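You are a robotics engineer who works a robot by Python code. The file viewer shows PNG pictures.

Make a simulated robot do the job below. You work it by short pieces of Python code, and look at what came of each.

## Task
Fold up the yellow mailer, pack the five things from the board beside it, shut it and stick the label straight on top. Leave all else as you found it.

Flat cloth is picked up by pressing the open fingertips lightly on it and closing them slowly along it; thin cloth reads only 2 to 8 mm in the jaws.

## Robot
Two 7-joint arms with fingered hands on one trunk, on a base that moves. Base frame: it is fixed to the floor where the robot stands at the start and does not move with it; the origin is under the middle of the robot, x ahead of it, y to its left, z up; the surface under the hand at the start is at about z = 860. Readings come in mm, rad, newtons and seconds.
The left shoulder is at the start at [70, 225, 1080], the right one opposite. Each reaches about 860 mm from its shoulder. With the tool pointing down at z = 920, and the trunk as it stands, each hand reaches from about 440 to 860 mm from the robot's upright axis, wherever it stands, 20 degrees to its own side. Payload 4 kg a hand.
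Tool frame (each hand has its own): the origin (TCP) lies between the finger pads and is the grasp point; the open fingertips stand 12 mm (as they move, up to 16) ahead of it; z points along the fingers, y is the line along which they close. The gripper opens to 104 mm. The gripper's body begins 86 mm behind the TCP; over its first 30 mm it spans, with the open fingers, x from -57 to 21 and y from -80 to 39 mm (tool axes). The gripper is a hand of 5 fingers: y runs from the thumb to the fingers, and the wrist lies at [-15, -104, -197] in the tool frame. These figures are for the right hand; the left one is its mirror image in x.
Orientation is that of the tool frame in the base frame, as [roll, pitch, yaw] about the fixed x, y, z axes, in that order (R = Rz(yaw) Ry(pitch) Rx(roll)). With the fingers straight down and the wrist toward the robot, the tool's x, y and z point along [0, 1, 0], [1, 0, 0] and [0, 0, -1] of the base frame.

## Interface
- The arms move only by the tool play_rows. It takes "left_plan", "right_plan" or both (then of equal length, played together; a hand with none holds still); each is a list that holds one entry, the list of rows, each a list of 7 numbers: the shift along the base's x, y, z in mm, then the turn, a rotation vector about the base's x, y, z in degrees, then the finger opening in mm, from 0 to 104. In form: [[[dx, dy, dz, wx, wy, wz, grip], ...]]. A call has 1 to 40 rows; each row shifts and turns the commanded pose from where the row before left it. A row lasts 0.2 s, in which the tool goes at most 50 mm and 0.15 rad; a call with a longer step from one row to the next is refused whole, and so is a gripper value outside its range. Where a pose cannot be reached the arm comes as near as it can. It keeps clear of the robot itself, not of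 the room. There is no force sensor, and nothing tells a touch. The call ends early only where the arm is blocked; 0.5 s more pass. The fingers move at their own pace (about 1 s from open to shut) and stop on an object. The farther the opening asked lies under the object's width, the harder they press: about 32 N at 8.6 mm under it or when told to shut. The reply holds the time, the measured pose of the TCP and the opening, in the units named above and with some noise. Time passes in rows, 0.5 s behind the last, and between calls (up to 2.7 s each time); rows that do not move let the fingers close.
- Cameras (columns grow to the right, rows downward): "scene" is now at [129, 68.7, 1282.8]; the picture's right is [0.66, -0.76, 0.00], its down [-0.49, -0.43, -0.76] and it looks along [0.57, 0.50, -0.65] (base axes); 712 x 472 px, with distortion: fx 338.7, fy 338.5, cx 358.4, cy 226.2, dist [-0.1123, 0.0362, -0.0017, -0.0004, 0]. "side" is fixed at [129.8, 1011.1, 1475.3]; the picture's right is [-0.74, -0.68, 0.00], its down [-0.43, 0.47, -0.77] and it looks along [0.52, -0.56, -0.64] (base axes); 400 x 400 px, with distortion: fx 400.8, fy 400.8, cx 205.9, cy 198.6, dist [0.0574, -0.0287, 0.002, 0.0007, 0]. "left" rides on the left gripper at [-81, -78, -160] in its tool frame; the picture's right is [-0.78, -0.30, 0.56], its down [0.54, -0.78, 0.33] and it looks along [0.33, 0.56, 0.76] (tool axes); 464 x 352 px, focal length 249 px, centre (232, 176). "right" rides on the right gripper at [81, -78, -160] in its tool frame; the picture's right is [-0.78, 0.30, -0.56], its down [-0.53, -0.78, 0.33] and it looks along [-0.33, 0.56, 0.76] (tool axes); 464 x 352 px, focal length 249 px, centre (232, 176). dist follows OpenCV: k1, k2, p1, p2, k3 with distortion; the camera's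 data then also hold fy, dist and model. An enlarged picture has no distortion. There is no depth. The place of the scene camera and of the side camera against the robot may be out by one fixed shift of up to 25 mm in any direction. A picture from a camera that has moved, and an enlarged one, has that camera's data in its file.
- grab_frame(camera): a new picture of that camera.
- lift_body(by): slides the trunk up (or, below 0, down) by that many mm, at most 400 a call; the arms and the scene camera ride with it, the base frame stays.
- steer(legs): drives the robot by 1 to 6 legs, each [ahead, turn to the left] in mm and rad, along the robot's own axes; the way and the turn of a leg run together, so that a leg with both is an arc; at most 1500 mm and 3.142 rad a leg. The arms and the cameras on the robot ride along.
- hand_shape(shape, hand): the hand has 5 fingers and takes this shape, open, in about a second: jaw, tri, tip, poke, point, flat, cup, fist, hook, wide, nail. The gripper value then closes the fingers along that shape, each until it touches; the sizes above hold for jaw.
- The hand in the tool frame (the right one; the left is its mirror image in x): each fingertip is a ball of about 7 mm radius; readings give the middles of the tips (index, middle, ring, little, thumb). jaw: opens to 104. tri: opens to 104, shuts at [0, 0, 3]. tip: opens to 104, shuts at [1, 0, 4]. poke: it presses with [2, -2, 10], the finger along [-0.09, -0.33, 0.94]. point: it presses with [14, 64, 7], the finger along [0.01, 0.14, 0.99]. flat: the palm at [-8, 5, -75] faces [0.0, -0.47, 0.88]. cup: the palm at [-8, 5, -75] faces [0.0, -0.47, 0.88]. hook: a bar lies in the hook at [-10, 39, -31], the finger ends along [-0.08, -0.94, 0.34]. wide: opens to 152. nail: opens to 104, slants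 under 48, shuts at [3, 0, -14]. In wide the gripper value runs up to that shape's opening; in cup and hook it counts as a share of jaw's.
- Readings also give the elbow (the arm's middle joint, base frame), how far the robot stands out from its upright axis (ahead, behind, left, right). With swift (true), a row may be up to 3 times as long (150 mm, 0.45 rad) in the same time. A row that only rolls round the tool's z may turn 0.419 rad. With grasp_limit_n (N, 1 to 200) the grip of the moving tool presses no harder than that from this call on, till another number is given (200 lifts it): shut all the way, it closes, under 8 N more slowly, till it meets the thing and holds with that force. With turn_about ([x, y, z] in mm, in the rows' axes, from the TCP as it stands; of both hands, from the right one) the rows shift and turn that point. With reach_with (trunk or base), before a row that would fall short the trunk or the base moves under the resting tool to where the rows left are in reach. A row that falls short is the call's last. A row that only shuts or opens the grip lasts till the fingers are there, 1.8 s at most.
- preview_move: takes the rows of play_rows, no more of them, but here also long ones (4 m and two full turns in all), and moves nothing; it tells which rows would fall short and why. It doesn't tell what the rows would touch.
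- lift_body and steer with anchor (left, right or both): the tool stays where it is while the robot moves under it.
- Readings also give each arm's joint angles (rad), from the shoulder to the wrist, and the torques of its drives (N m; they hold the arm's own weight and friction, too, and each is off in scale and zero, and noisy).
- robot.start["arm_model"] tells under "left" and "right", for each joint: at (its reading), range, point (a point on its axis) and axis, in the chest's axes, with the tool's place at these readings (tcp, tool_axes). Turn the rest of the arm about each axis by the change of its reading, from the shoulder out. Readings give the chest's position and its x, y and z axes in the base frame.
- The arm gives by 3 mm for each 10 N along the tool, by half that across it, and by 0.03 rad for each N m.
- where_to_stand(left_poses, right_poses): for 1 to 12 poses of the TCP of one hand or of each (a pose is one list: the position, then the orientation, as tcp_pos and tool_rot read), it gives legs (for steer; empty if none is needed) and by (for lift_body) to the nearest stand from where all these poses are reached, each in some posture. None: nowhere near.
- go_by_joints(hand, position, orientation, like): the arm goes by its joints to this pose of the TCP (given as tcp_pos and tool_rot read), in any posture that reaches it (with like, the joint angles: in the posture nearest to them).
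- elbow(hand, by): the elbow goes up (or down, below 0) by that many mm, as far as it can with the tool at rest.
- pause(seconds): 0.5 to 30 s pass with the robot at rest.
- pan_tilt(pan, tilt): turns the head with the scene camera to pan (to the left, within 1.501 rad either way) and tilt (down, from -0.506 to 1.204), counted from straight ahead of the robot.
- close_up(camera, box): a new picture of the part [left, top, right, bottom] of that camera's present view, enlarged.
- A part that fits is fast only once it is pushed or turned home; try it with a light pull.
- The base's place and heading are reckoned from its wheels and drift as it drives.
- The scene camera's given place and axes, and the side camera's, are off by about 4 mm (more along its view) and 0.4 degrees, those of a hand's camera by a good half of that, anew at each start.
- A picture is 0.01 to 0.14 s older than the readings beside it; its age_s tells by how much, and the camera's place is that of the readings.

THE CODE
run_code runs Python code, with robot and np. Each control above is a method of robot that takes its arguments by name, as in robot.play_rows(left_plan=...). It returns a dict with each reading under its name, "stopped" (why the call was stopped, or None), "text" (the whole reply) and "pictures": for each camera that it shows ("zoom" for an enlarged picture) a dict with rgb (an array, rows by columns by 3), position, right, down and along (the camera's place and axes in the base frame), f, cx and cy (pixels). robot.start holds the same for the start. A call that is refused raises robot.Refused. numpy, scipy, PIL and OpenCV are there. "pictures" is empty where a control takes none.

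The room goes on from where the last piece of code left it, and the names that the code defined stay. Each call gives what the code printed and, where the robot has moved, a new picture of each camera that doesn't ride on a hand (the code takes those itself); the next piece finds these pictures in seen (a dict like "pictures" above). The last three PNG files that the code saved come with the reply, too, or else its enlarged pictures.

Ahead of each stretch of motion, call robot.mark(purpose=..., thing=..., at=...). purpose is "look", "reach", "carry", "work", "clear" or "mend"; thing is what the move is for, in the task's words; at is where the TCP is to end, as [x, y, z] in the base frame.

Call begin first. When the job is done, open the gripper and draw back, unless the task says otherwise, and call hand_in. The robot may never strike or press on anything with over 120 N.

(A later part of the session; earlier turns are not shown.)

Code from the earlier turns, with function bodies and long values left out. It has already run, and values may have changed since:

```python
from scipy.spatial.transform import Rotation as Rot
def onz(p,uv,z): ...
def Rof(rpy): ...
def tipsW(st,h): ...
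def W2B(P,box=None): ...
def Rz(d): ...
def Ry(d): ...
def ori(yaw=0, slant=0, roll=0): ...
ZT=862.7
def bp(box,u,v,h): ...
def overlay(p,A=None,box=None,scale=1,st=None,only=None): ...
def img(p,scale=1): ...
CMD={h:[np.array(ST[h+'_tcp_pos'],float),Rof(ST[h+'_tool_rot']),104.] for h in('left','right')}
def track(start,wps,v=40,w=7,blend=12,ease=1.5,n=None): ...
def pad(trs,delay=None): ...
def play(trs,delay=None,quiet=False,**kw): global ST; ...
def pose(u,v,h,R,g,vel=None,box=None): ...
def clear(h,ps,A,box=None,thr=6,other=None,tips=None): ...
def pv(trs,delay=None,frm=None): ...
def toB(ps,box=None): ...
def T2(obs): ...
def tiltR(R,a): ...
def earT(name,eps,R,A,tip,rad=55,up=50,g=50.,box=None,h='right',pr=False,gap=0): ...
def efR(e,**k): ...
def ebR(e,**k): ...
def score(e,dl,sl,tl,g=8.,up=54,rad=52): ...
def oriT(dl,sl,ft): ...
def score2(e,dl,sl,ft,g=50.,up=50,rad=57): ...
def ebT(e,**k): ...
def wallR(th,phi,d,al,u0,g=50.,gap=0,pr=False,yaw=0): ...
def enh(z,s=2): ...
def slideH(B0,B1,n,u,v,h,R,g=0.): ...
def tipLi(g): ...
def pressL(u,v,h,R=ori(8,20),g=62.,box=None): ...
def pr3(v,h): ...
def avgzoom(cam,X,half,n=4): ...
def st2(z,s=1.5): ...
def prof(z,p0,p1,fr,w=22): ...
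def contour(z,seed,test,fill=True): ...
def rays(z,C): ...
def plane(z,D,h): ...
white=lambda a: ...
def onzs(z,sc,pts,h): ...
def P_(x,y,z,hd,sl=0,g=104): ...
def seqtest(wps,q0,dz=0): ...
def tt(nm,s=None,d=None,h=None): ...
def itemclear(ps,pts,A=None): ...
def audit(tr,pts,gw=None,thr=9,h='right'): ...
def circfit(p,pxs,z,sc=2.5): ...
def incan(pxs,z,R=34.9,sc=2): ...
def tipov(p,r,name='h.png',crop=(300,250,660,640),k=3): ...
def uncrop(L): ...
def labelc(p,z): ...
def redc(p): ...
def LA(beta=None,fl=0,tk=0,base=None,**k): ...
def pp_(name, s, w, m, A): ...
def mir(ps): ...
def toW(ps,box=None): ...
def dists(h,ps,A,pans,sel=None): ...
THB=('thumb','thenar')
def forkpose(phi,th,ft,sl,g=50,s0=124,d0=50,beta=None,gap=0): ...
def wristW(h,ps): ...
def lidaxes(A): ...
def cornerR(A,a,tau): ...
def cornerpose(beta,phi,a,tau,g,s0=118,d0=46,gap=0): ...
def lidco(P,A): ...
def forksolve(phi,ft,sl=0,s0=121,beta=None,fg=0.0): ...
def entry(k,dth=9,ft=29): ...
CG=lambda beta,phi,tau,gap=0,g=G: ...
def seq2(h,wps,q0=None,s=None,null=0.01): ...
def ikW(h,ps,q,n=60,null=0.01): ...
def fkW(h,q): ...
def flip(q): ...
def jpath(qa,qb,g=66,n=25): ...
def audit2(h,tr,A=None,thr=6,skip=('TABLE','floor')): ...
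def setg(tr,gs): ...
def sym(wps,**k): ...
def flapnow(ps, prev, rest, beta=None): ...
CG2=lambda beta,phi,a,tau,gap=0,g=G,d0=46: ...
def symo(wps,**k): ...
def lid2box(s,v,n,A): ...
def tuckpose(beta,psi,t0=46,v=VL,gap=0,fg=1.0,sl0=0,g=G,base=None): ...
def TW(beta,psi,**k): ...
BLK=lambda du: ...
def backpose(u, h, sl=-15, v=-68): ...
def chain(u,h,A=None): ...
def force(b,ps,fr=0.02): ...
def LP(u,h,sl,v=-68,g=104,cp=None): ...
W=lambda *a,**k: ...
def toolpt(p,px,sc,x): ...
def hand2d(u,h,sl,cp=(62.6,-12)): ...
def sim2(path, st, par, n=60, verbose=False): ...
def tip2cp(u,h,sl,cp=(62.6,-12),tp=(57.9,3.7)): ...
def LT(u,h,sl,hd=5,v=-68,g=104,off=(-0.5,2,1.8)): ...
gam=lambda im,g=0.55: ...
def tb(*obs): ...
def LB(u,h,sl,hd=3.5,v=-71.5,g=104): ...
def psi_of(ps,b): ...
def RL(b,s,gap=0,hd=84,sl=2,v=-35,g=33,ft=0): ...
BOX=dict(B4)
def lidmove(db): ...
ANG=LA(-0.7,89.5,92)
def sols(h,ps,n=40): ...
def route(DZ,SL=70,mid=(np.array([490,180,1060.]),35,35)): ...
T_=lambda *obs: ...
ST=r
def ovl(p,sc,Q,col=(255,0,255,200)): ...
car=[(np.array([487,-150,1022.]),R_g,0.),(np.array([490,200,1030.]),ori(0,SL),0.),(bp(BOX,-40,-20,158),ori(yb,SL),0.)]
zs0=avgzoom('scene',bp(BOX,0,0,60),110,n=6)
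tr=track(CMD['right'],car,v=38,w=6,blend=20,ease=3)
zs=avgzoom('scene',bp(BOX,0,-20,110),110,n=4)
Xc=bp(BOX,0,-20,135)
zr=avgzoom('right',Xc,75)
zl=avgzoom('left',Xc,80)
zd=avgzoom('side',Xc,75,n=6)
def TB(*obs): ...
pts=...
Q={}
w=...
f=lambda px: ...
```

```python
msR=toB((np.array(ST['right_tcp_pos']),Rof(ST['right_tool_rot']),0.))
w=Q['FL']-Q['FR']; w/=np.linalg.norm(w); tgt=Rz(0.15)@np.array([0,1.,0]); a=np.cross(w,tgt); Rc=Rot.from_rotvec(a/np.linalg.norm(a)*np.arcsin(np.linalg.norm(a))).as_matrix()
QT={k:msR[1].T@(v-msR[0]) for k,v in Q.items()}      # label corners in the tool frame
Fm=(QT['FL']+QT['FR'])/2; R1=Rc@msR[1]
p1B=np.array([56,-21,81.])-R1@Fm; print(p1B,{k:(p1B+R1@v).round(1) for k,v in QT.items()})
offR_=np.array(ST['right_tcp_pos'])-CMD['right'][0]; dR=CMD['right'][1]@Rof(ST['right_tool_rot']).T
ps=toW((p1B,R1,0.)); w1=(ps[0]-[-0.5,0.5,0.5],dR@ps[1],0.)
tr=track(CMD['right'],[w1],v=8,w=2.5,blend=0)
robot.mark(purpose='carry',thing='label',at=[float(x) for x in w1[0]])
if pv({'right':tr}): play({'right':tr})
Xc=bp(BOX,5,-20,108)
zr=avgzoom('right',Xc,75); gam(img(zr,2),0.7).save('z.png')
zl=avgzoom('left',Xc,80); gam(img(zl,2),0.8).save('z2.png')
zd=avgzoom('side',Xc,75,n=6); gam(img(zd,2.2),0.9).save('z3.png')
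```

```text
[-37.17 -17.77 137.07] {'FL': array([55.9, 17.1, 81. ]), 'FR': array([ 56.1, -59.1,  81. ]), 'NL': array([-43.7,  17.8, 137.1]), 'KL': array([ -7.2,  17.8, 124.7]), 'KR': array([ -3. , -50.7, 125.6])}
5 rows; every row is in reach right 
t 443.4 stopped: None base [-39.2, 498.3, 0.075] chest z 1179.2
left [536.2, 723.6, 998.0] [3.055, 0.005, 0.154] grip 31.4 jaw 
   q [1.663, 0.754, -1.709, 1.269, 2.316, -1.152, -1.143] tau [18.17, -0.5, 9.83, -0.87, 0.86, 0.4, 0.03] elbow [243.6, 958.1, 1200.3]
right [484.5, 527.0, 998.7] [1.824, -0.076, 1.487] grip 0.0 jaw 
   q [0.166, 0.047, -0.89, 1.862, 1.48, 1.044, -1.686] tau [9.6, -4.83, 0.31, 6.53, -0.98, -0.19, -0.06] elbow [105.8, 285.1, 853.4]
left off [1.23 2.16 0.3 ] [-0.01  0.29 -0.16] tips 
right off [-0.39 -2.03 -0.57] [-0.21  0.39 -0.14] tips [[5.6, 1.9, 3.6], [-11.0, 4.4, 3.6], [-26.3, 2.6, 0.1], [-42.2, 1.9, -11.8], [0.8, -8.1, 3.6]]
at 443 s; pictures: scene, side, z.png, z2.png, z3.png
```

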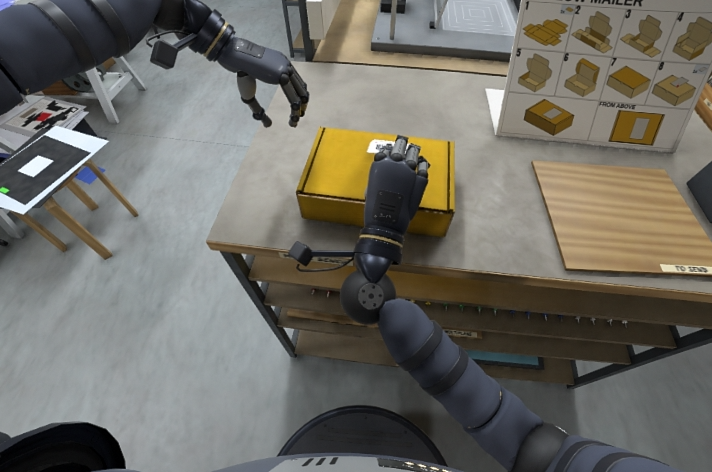

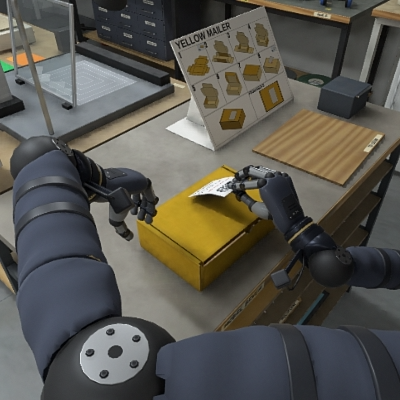

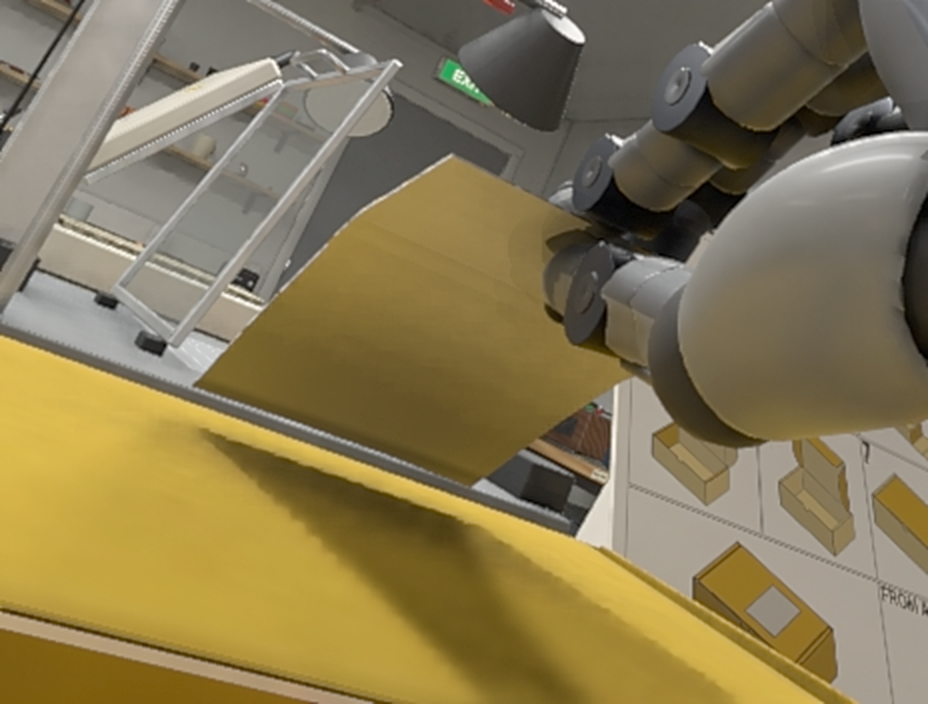

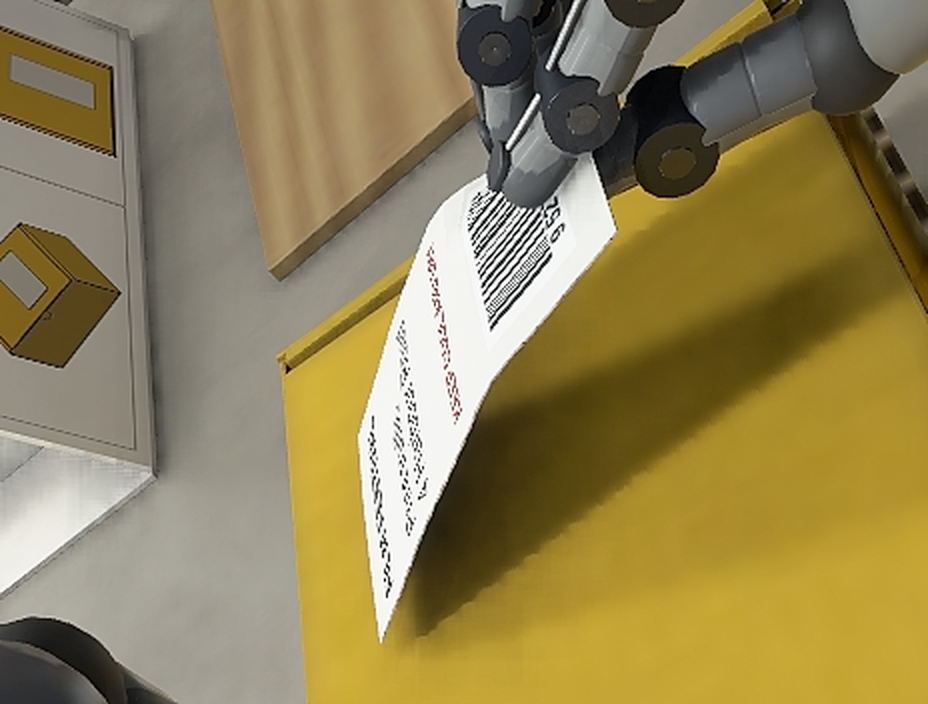

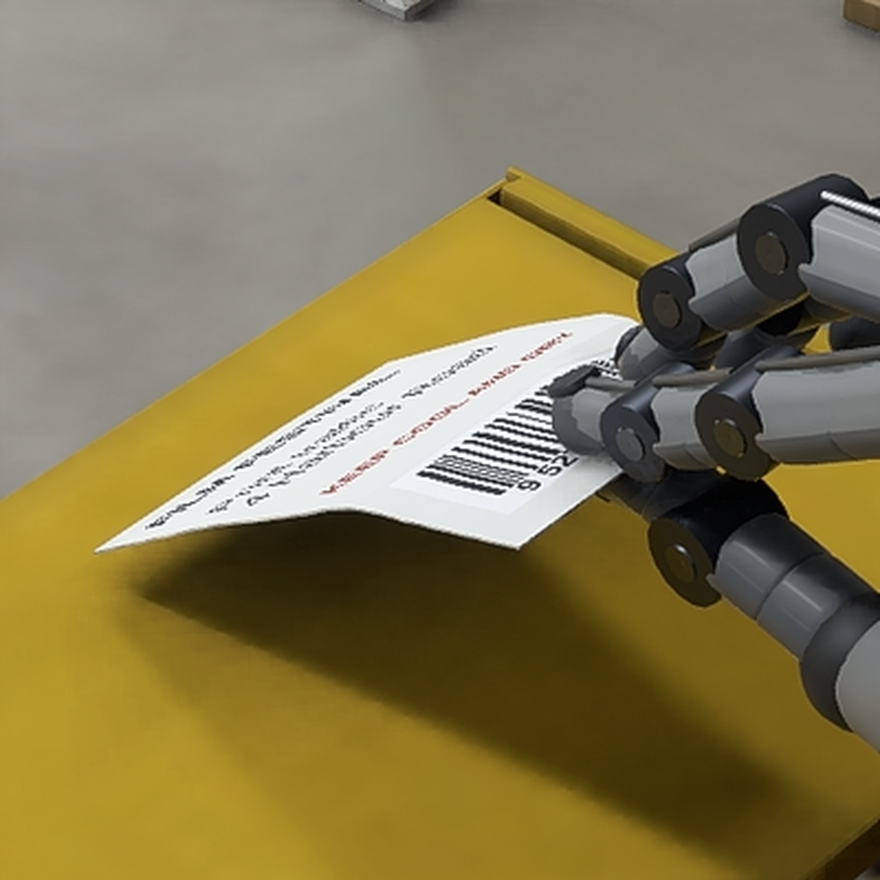

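```python
pts={'FL':((zr,(194,386),2),(zl,(382,641),2),(zd,(96,551),2.2)),'FR':((zr,(471,486),2),(zl,(358,436),2),(zd,(390,360),2.2)),'NL':((zr,(451,155),2),(zl,(617,229),2),(zd,(518,548),2.2)),
'KL':((zr,(355,216),2),(zl,(493,379),2),(zd,(353,511),2.2))}
Q={}
for k,o in pts.items():
    Q[k]=TB(*o)[0]; print(k,TB(*o),TB(*o[:2])[0],TB(o[0],o[-1])[0])
print('TCP',W2B(np.array(ST['right_tcp_pos']),BOX)-[0,0,ZT])
w=Q['FL']-Q['FR']; print('far edge',w,np.linalg.norm(w),'yaw',np.degrees(np.arctan2(-w[0],w[1])),'roll',np.degrees(np.arctan2(w[2],w[1])))
# hinge line of the lid in the same pictures
for nm,p,sc,pxs in(('left',zl,2,((286,375),(305,700))),('side',zd,2.2,((487,193),(2,500)))):
    a,b=[W2B(onz(p,np.array(px)/sc,ZT+73.5),BOX) for px in pxs]; print(nm,a.round(1),b.round(1),np.degrees(np.arctan2(-(b-a)[0],(b-a)[1])))
for nm,p,sc,pxs in(('left',zl,2,((358,436),(382,641))),('side',zd,2.2,((390,360),(96,551)))):
    a,b=[W2B(onz(p,np.array(px)/sc,ZT+Q[k][2]),BOX) for px,k in zip(pxs,('FR','FL'))]; print(nm,'label',a.round(1),b.round(1),np.degrees(np.arctan2(-(b-a)[0],(b-a)[1])))
print('corner',TB((zl,(279,358),2),(zd,(510,168),2.2)))
```

```text
FL (array([54.5, 16.7, 79.1]), array([0.6, 0.5, 1. ])) [55. 17. 79.] [53.5 16.9 79.4]
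FR (array([ 54.6, -59.9,  79.2]), array([0.8, 0.6, 1.1])) [ 55.1 -59.6  79.1] [ 53.5 -59.4  79.4]
NL (array([-43.9,  18.1, 136. ]), array([1.1, 0.6, 0.5])) [-43.8  18.4 136. ] [-43.7  18.2 135.8]
KL (array([ -8.3,  17.9, 123.7]), array([1.1, 0.7, 0.6])) [ -8.   18.2 123.7] [ -8.4  18.1 123.5]
TCP [-37.01 -20.3  136.  ]
far edge [-0.1 76.6 -0.1] 76.60013054819161 yaw 0.0747986252789199 roll -0.07479862527892521
left [  82.9 -117.5  936.2] [ 84.2  14.9 936.2] -0.5800501540273532
side [  81.3 -119.3  936.2] [ 81.6  12.5 936.2] -0.10848914847974794
left label [ 55.2 -60.2 941.9] [ 55.   16.9 941.8] 0.13725570144530524
side label [ 53.7 -60.7 941.9] [ 54.   15.8 941.8] -0.25807152690141005
corner (array([  86.7, -132.2,   70.8]), array([0.4, 0.4]))
at 443 s; pictures: none, as the robot has not moved
```

```python
msR=toB((np.array(ST['right_tcp_pos']),Rof(ST['right_tool_rot']),0.))
offR_=np.array([-0.3,-1.6,0.2]); dR=CMD['right'][1]@Rof(ST['right_tool_rot']).T
Pt=np.array([0,-2,3.6]); P0=msR[0]+msR[1]@Pt; F0=np.array([54.6,P0[1],79.1]); print(P0,np.linalg.norm(P0-F0))
Fc=np.array([55.6,P0[1]+0.3,73.7]); a0=np.degrees(np.arctan2(P0[2]-F0[2],F0[0]-P0[0])); Lc=np.linalg.norm(P0-F0)
def RP(ang,dsl,L=None,g=0.,d=(0,0,0)):
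    R=Ry(dsl)@msR[1]; P=Fc+(L or Lc)*np.array([-np.cos(np.radians(ang)),0,np.sin(np.radians(ang))])+d; ps=toW((P-R@Pt,R,g)); return (ps[0]-offR_,dR@ps[1],g)
wR=[RP(a0,0),RP(26,1,Lc+0.5),RP(20,4,Lc+0.5),RP(15,9,Lc-0.3)]
for w in wR: q=toB(w); print(q[0].round(1),np.degrees(np.arccos(-q[1][2,2])).round(1),dists('right',q,ANG,['lid','front'],THB))
trR=track(CMD['right'],wR,v=5,w=2.5,blend=2)
offL_=np.array([1,1.5,0.5])
def LPr(u,h,v=-21,g=30): ps=pose(u,v,h,ori(-90,0),g); return (ps[0]-offL_,ps[1],g)
trL=track(CMD['left'],[LPr(30,128,v=40),LPr(33,108)],v=28,w=4,blend=10)
P=pad({'left':trL,'right':trR},{'left':2})
print([clear('left',a,ANG,thr=12,other=b) for a,b in zip(P['left'],P['right'])])
robot.mark(purpose='carry',thing='label',at=[float(x) for x in wR[-1][0]])
if pv({'left':trL,'right':trR},{'left':2}): play({'left':trL,'right':trR},{'left':2})
Xc=bp(BOX,5,-20,85); LT_=bp(BOX,0,0,0)
TQ=np.array([bp(BOX,u,v,73.5) for u,v in((56,17),(56,-59.5),(-59,-59.5),(-59,17))])
zr=avgzoom('right',Xc,75); gam(ovl(zr,2,TQ),0.7).save('z.png')
zl=avgzoom('left',Xc,80); gam(ovl(zl,2,TQ),0.8).save('z2.png')
zs=avgzoom('scene',Xc,75); gam(ovl(zs,1.5,TQ),0.9).save('z3.png')
```

```text
[-34.02 -20.28 133.17] 103.81487446773644
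[-35.7 -18.4 130.4] 75.9 (24.130334713157858, 'front', 'thumb')
[-40.8 -18.4 122.1] 74.9 (16.874110749690434, 'front', 'thumb')
[-44.9 -18.4 112.2] 71.9 (10.259016553826818, 'front', 'thumb')
[-46.6 -18.4 103.6] 66.9 (6.090230496733096, 'front', 'thumb')
['', '', '', '', '', '', '', '', '', '', '']
11 rows; every row is in reach left 
t 446.1 stopped: None base [-39.2, 498.3, 0.075] chest z 1177.9
left [557.2, 525.7, 970.6] [-3.142, 0.006, -0.018] grip 31.4 jaw 
   q [1.634, 0.244, -1.733, 1.031, 2.251, -1.103, -1.045] tau [20.06, -0.37, 9.08, -1.3, 0.8, 0.37, -0.03] elbow [329.4, 813.7, 1196.6]
right [474.6, 527.9, 965.3] [1.973, -0.072, 1.474] grip 0.0 jaw 
   q [0.101, 0.023, -0.874, 1.901, 1.6, 1.045, -1.794] tau [8.63, -4.34, -0.08, 6.69, -1.02, -0.41, 0.02] elbow [83.3, 290.6, 849.3]
left off [3.71 2.14 0.4 ] [-0.02  0.34 -0.02] tips [[-6.3, 21.2, 4.1], [11.8, 22.3, 4.4], [27.3, 22.7, 0.8], [41.2, 25.4, -11.8], [0.0, -23.3, 2.8]]
right off [-0.32 -1.18 -0.95] [ 0.16 -0.11 -0.28] tips [[5.6, 1.9, 3.6], [-11.0, 4.4, 3.6], [-26.3, 2.6, 0.1], [-42.2, 1.9, -11.8], [1.7, -7.2, 3.2]]
at 446 s; pictures: scene, side, z.png, z2.png, z3.png
```

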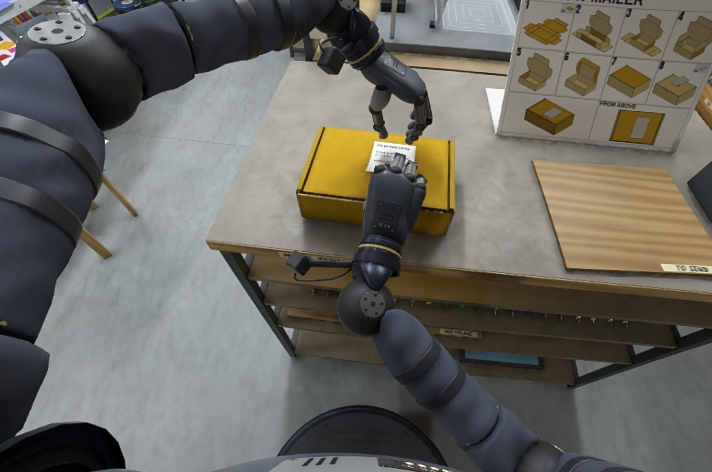

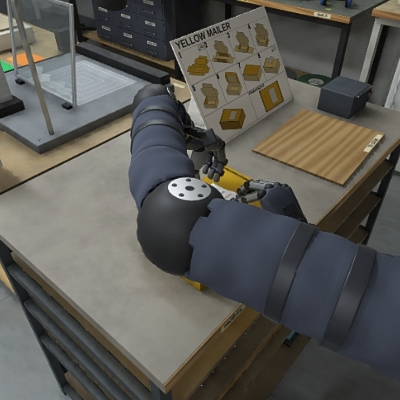

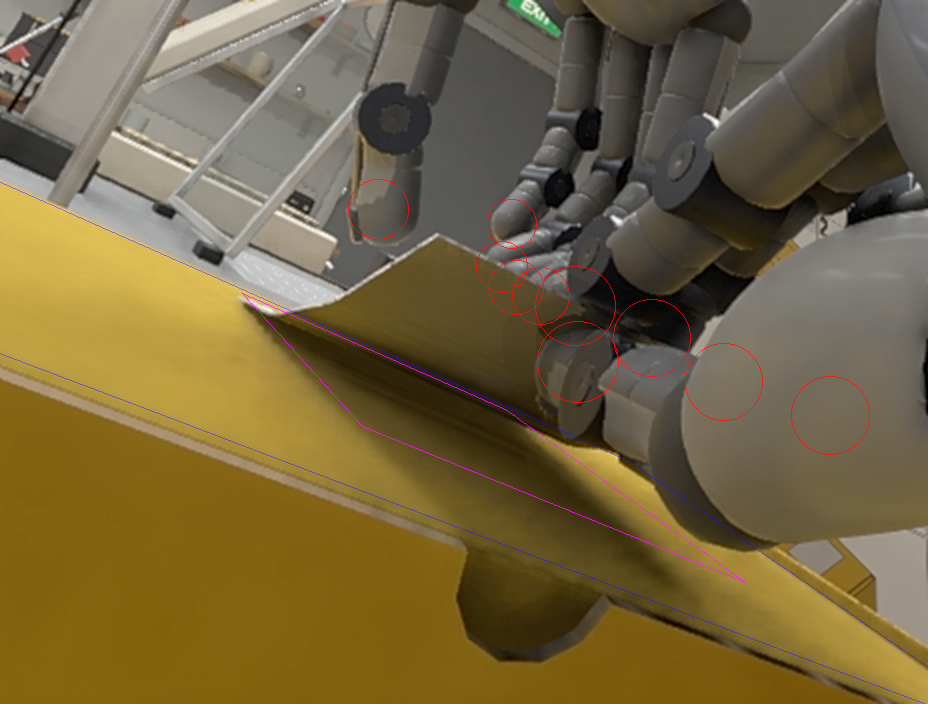

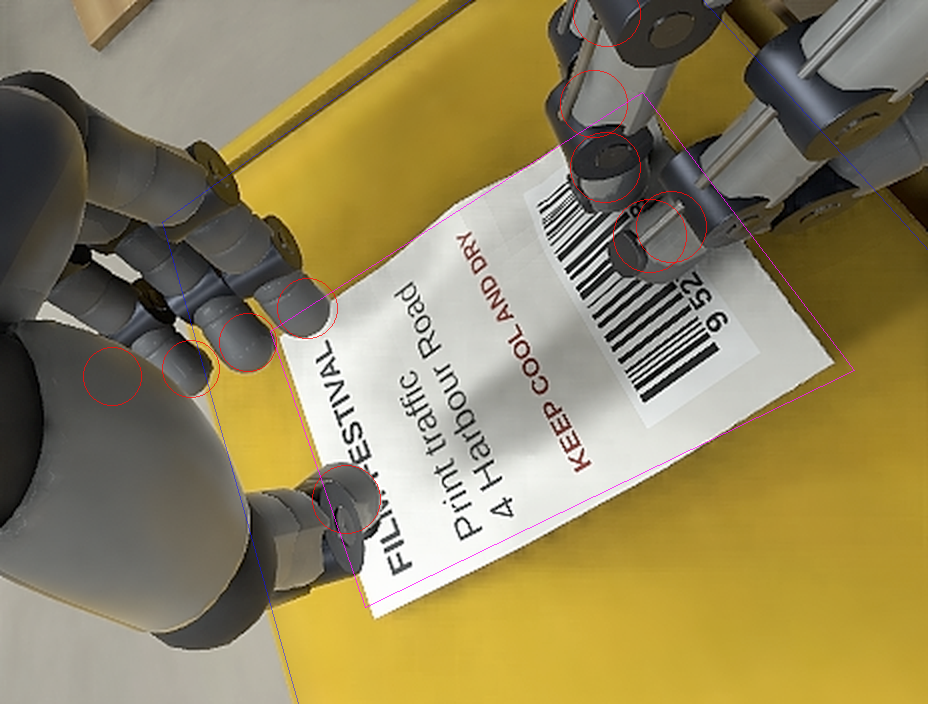

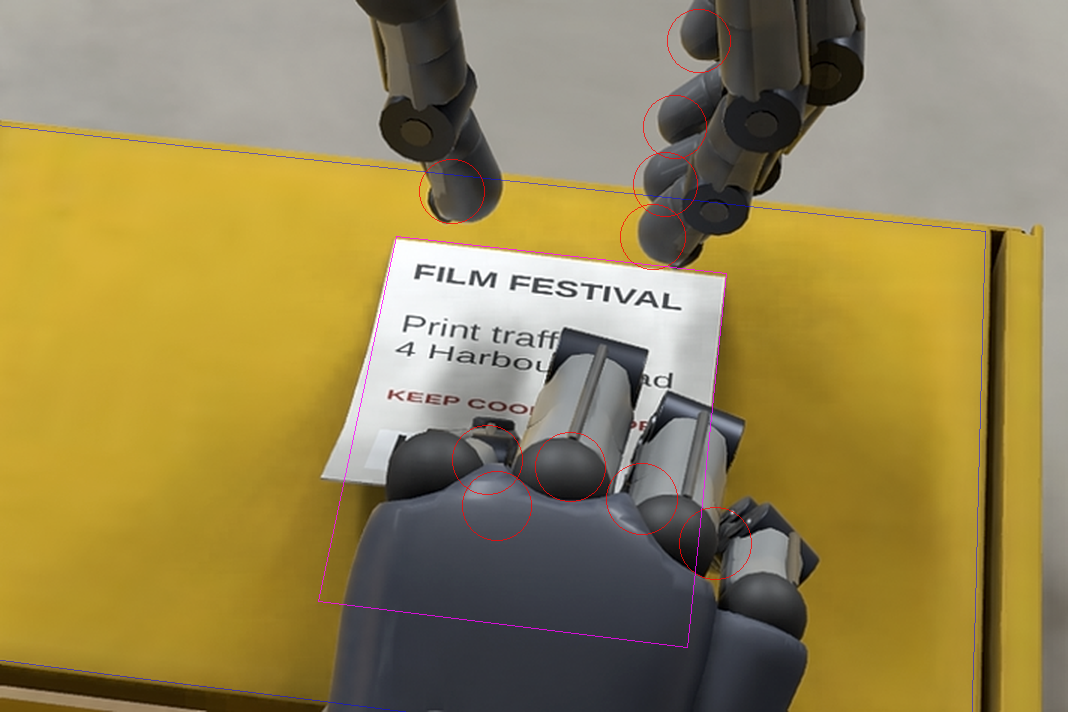

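```python
offL_=np.array([2.5,2,0.5])
wp=[LPr(35,90)+(7,),LPr(35,82)+(3,)]
tr=track(CMD['left'],wp,v=7,w=4,blend=1)
robot.mark(purpose='work',thing='press the label onto the lid',at=[float(x) for x in wp[-1][0]])
tq0=np.array(ST['left_joint torques']); play({'left':tr}); print(np.array(ST['left_joint torques'])-tq0)
zr=avgzoom('right',Xc,75); gam(ovl(zr,2,TQ),0.7).save('z.png')
zl=avgzoom('left',Xc,80); gam(ovl(zl,2,TQ),0.8).save('z2.png')
zs=avgzoom('scene',Xc,75); gam(ovl(zs,1.5,TQ),0.9).save('z3.png')
```

```text
t 447.9 stopped: None base [-39.2, 498.3, 0.075] chest z 1183.2
left [555.8, 524.0, 947.0] [3.14, 0.005, -0.018] grip 31.4 jaw 
   q [1.587, 0.244, -1.744, 1.033, 2.236, -1.063, -1.068] tau [17.05, -0.67, 7.02, -0.67, 0.21, 0.3, -0.01] elbow [326.3, 812.8, 1183.7]
right [474.5, 527.7, 965.2] [1.973, -0.072, 1.476] grip 0.0 jaw 
   q [0.099, 0.026, -0.876, 1.887, 1.592, 1.047, -1.775] tau [8.23, -4.95, -0.25, 6.91, -1.14, -0.41, 0.04] elbow [84.3, 289.9, 853.5]
left off [1.81 0.97 2.8 ] [-0.09  0.29 -0.02] tips [[-6.3, 21.2, 4.1], [11.8, 22.3, 4.4], [27.3, 22.7, 0.8], [41.2, 25.4, -11.8], [0.0, -23.3, 2.8]]
right off [-0.42 -1.38 -1.05] [ 0.16 -0.11 -0.16] tips 
[-3.01 -0.3  -2.06  0.63 -0.59 -0.07  0.02]
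at 448 s; pictures: scene, side, z.png, z2.png, z3.png
```

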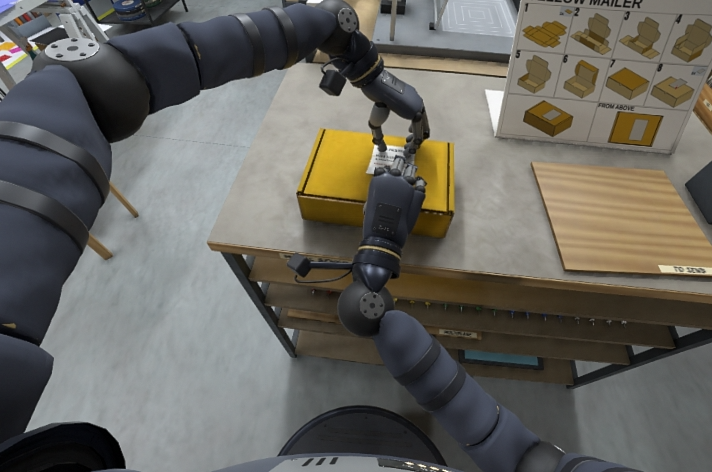

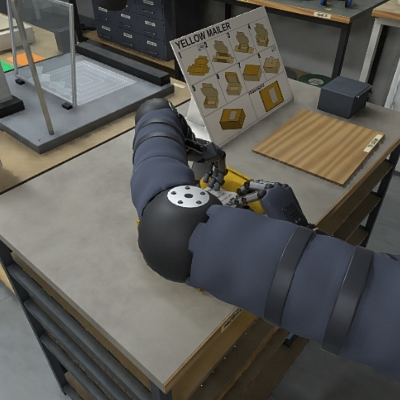

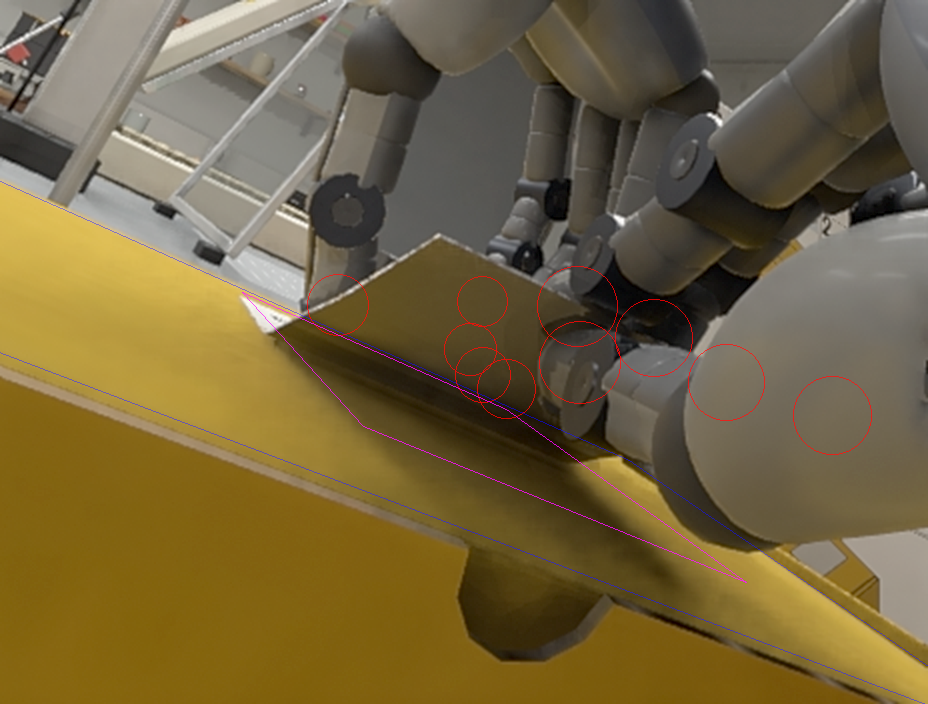

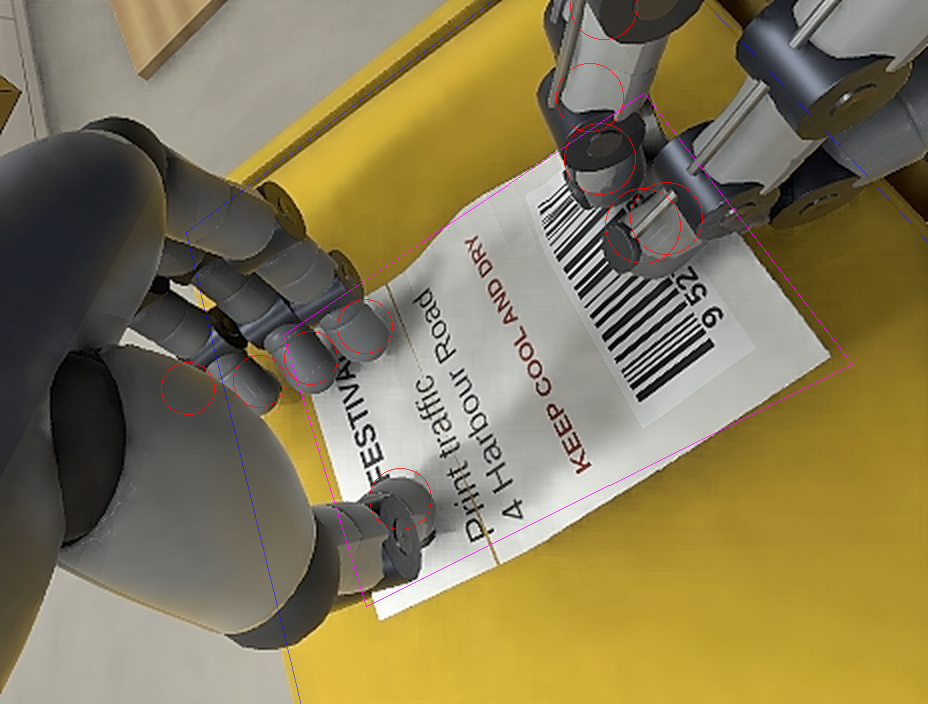

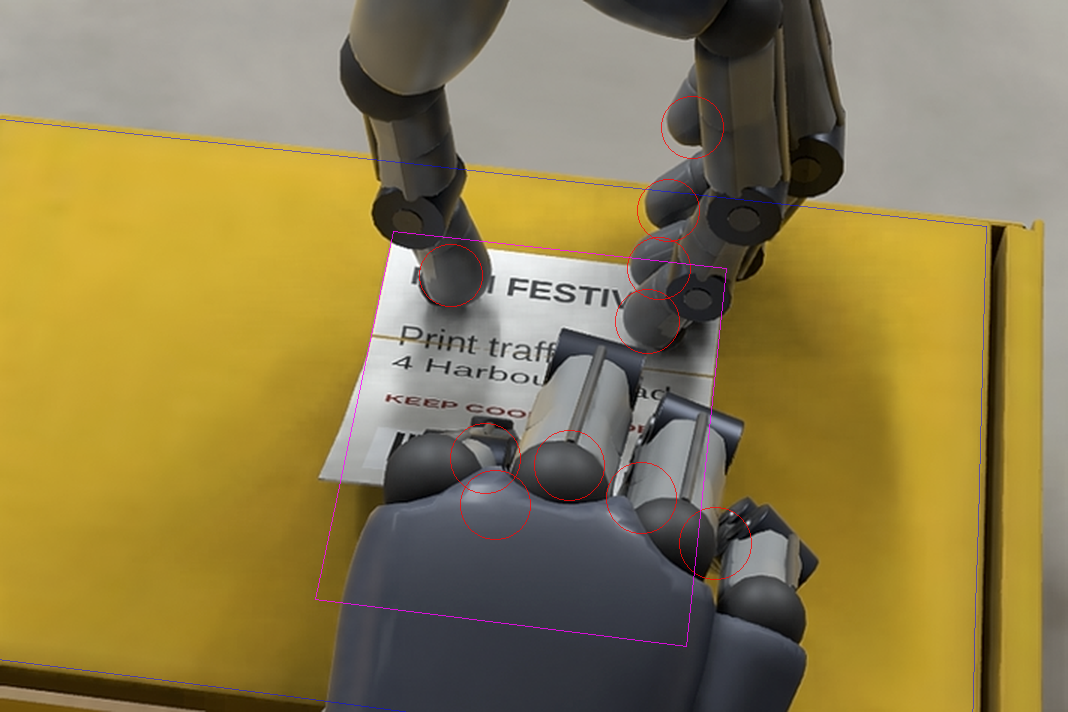

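```python
p0,R0_,_=CMD['right']
tr=[(p0+[0,0,1],R0_,10.),(p0+[-1,0,2.5],R0_,12.)]
rest=(np.array([380,370,1010.]),ori(0,60),50.)
tr+=track(tr[-1],[(p0+[-24,0,4],R0_,12.,8),(p0+[-55,-15,22],R0_,22.,18),rest],v=32,w=5,blend=5)
for ps in tr: print(toB(ps)[0].round(),round(dists('right',toB(ps),ANG,['lid','front'])[0],1),clear('right',ps,ANG,thr=-9,other=CMD['left']),end='|')
robot.mark(purpose='clear',thing='label',at=[float(x) for x in rest[0]])
if pv({'right':tr}): play({'right':tr},grasp_limit_n=200)
zl=avgzoom('left',Xc,80); gam(ovl(zl,2,TQ),0.8).save('z2.png')
zs=avgzoom('scene',Xc,75); gam(ovl(zs,1.5,TQ),0.9).save('z3.png')
zr=avgzoom('right',Xc,90); gam(img(zr,2),0.7).save('z.png')
```

```text
[-47. -18. 105.] 4.8 |[-48. -18. 106.] 5.8 |[-50. -18. 106.] 5.9 |[-57. -19. 107.] 5.8 |[-65. -19. 107.] 5.8 |[-73. -21. 110.] 10.3 |[-86. -27. 116.] 18.7 |[-99. -34. 124.] 27.5 |[-107.  -58.  129.] 34.2 |[-115.  -86.  133.] 41.0 |[-122. -115.  138.] 48.6 |[-130. -144.  142.] 59.0 |[-136. -170.  146.] 76.7 |[-139. -179.  147.] 84.5 |14 rows; right hand would fall short: row 13, 14 (row 13: joint 4 at its end (1 is at the shoulder); short by 19.0 mm and 0.017 rad; the last pose is in reach with the trunk moved by 50.0 mm; with reach_with the robot looks for a place from which the rows are in reach) right
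at 448 s; pictures: scene, side, z2.png, z3.png, z.png
```

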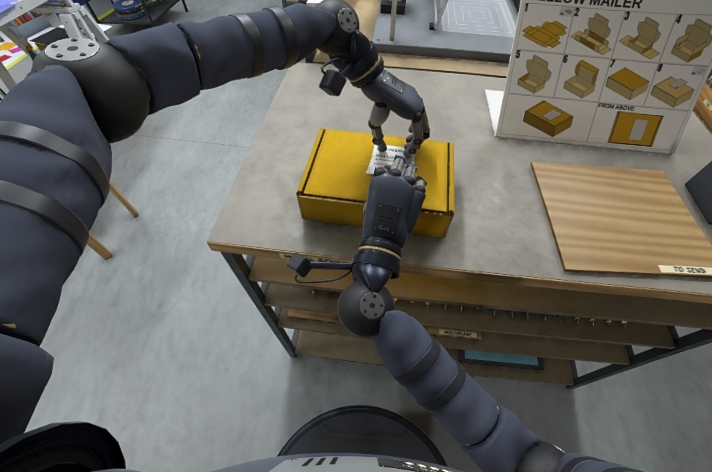

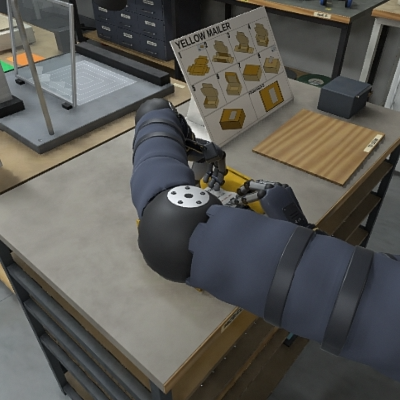

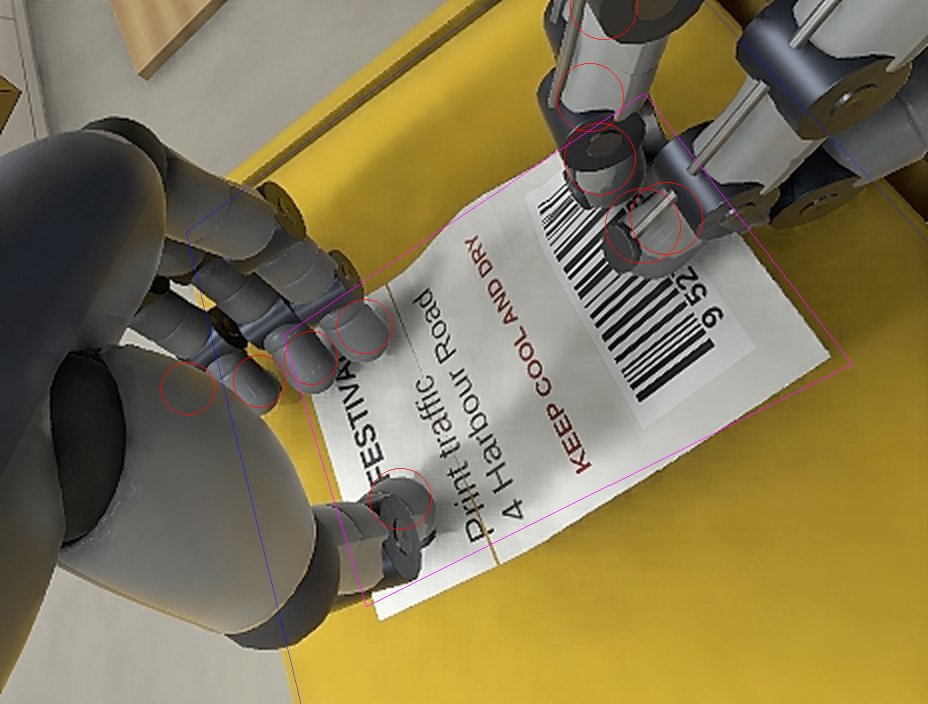

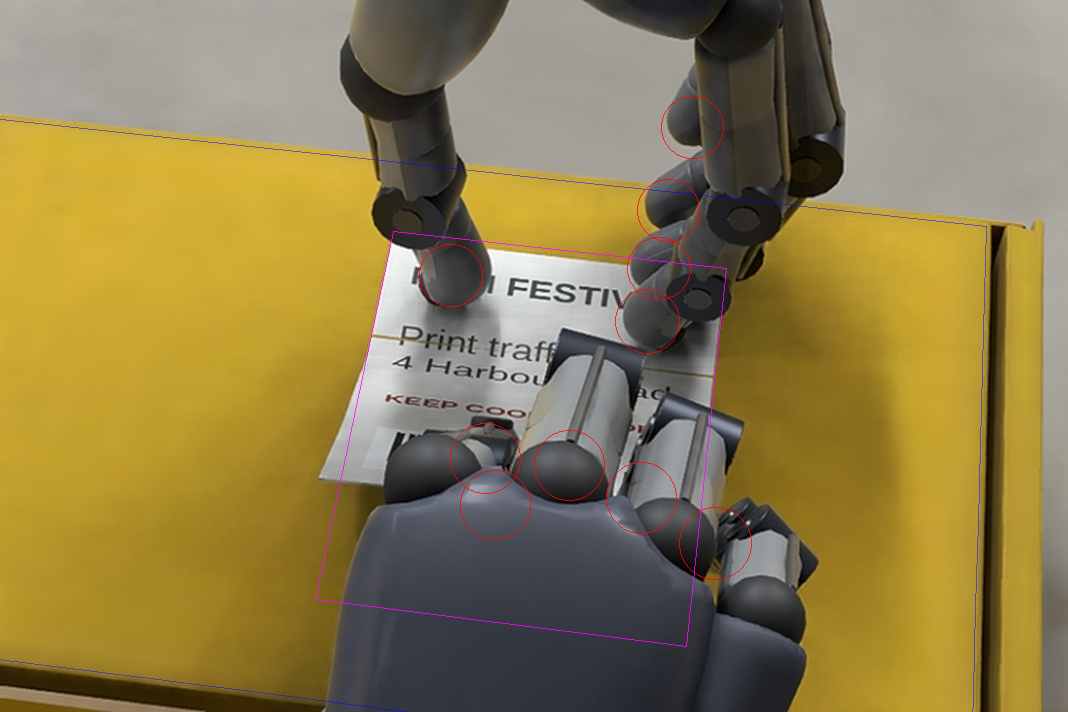

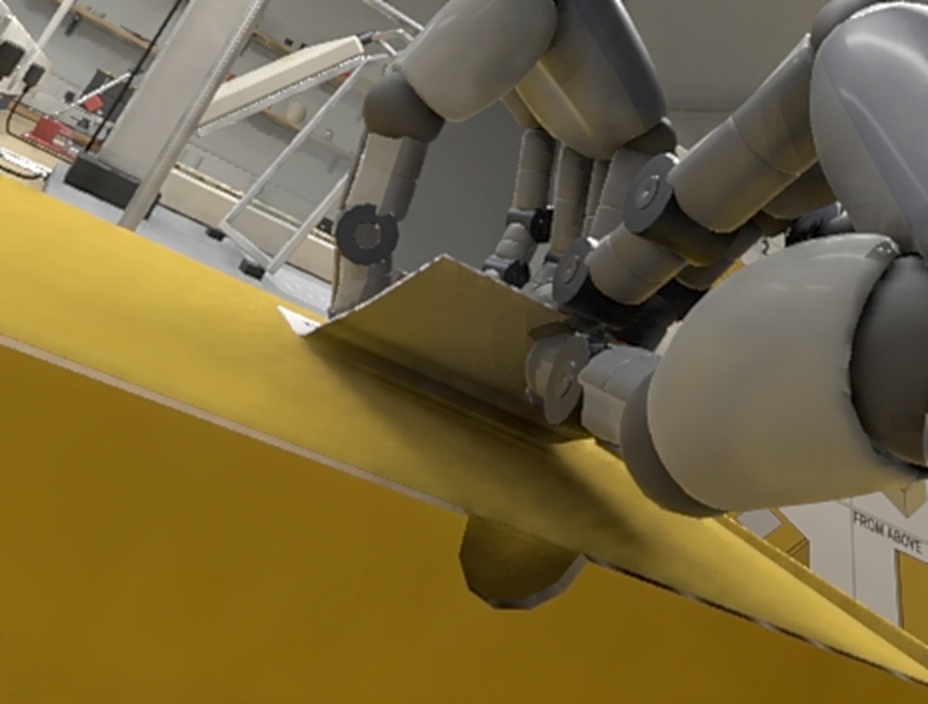

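```python
tr=[(p0+[0,0,1],R0_,10.),(p0+[-1,0,2.5],R0_,12.)]
rest=(np.array([425,335,990.]),ori(0,64),50.)
tr+=track(tr[-1],[(p0+[-24,0,4],R0_,12.,8),(p0+[-52,-15,20],R0_,22.,18),rest],v=32,w=5,blend=5)
print([round(dists('right',toB(ps),ANG,['lid','front','outR','spR'])[0],1) for ps in tr])
robot.mark(purpose='clear',thing='label',at=[float(x) for x in rest[0]])
if pv({'right':tr}):
    play({'right':tr},grasp_limit_n=200)
    zl=avgzoom('left',Xc,80); gam(ovl(zl,2,TQ),0.8).save('z2.png')
    zs=avgzoom('scene',Xc,75); gam(ovl(zs,1.5,TQ),0.9).save('z3.png')
    zr=avgzoom('right',Xc,90); gam(img(zr,2),0.7).save('z.png')
```

```text
[4.8, 5.8, 6.0, 5.9, 6.0, 12.0, 20.9, 25.9, 24.5, 23.2, 25.3, 45.6, 71.4, 81.4]
14 rows; every row is in reach right 
t 451.9 stopped: None base [-39.2, 498.3, 0.075] chest z 1180.4
left [555.0, 524.7, 946.7] [3.14, 0.002, -0.019] grip 29.9 jaw 
   q [1.592, 0.248, -1.744, 1.038, 2.236, -1.065, -1.065] tau [16.9, 0.51, 7.13, -0.94, 0.18, 0.46, -0.12] elbow [326.7, 810.5, 1182.6]
right [424.4, 334.9, 987.2] [2.024, 0.002, 1.57] grip 51.9 jaw 
   q [-0.187, 0.712, -0.579, 2.433, 1.965, 0.958, -1.73] tau [4.97, 4.73, 2.43, 6.5, -0.99, -0.26, 0.01] elbow [25.1, 70.6, 924.5]
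left off [1.01 1.67 2.5 ] [-0.09  0.12 -0.07] tips 
right off [-0.6 -0.1 -2.8] [-0.11 -0.03 -0.05] tips [[5.5, 31.2, 3.1], [-10.8, 31.6, 4.4], [-28.3, 32.0, 0.0], [-42.0, 35.1, -11.7], [-0.5, -35.6, 3.3]]
at 452 s; pictures: scene, side, z2.png, z3.png, z.png
```

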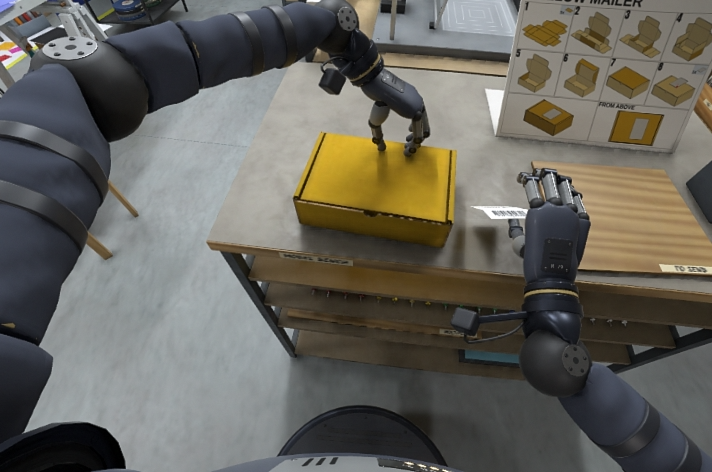

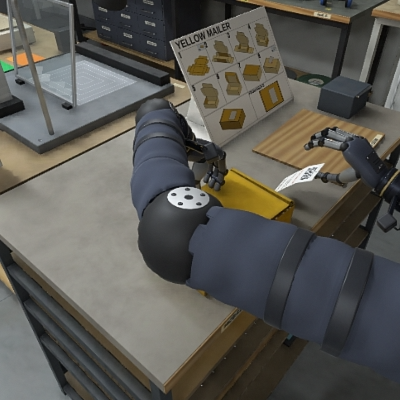

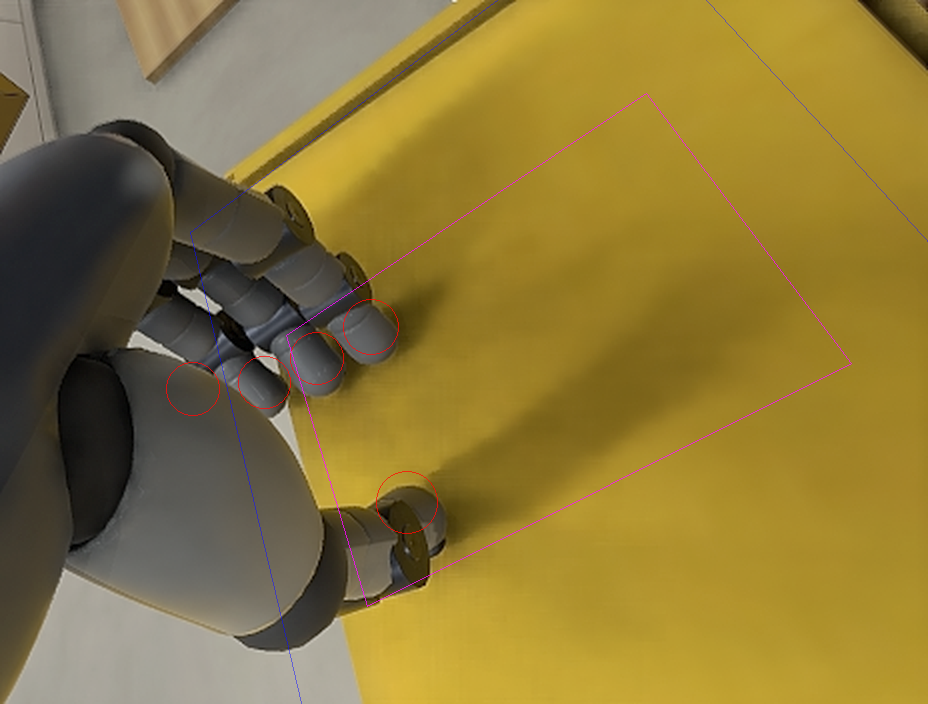

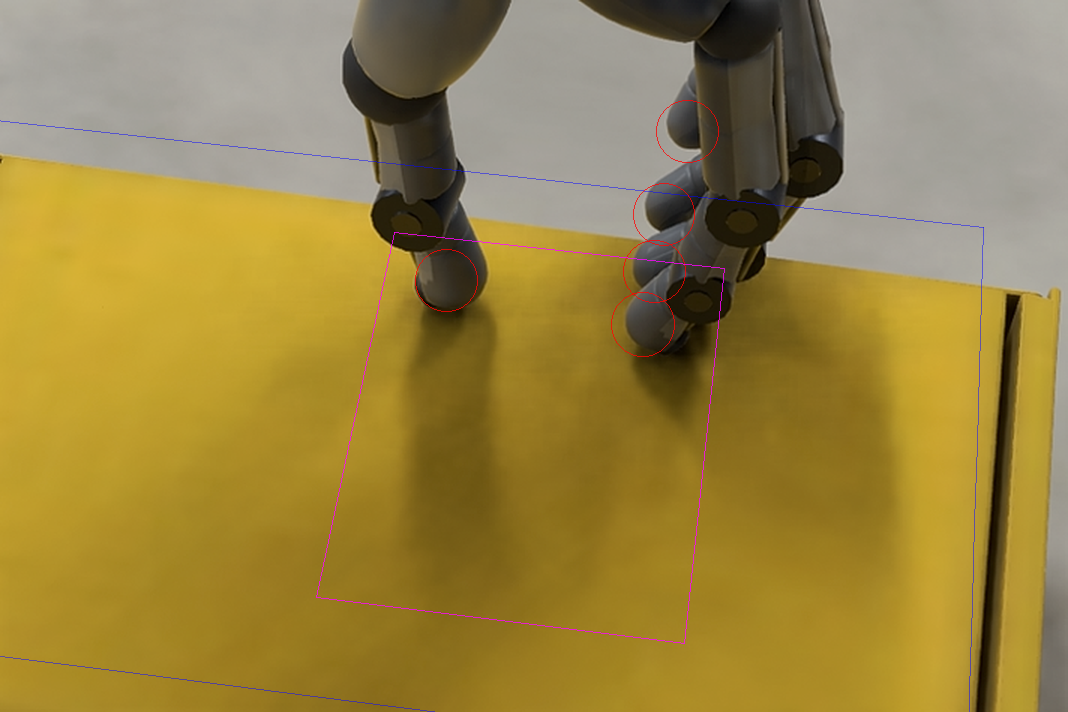

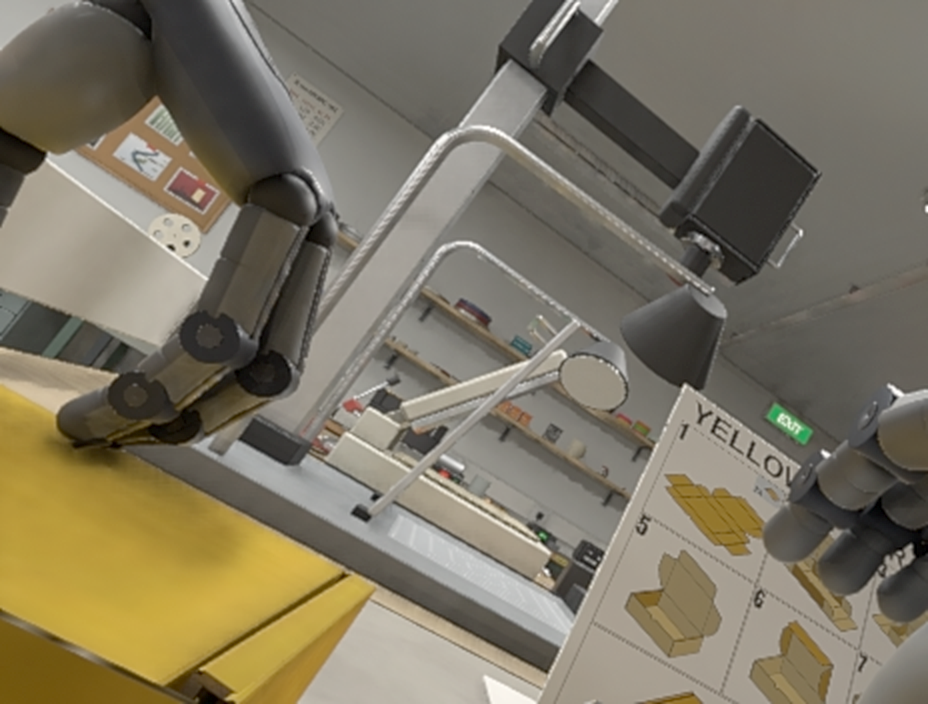

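```python
Xt=tipsW(ST,'right')[4]+[25,15,-5]
zs=avgzoom('scene',Xt,70); gam(overlay(zs,ANG,BOX,1.5,ST,only=['lid']),0.9).save('z3.png')
zd=avgzoom('side',Xt,80,n=6); gam(overlay(zd,ANG,BOX,2.2,ST,only=['lid']),0.9).save('z2.png')
zr=avgzoom('right',Xt,80); gam(overlay(zr,ANG,BOX,2,ST,only=['lid']),0.7).save('z.png')
```

```text
at 452 s; pictures: z3.png, z2.png, z.png
```

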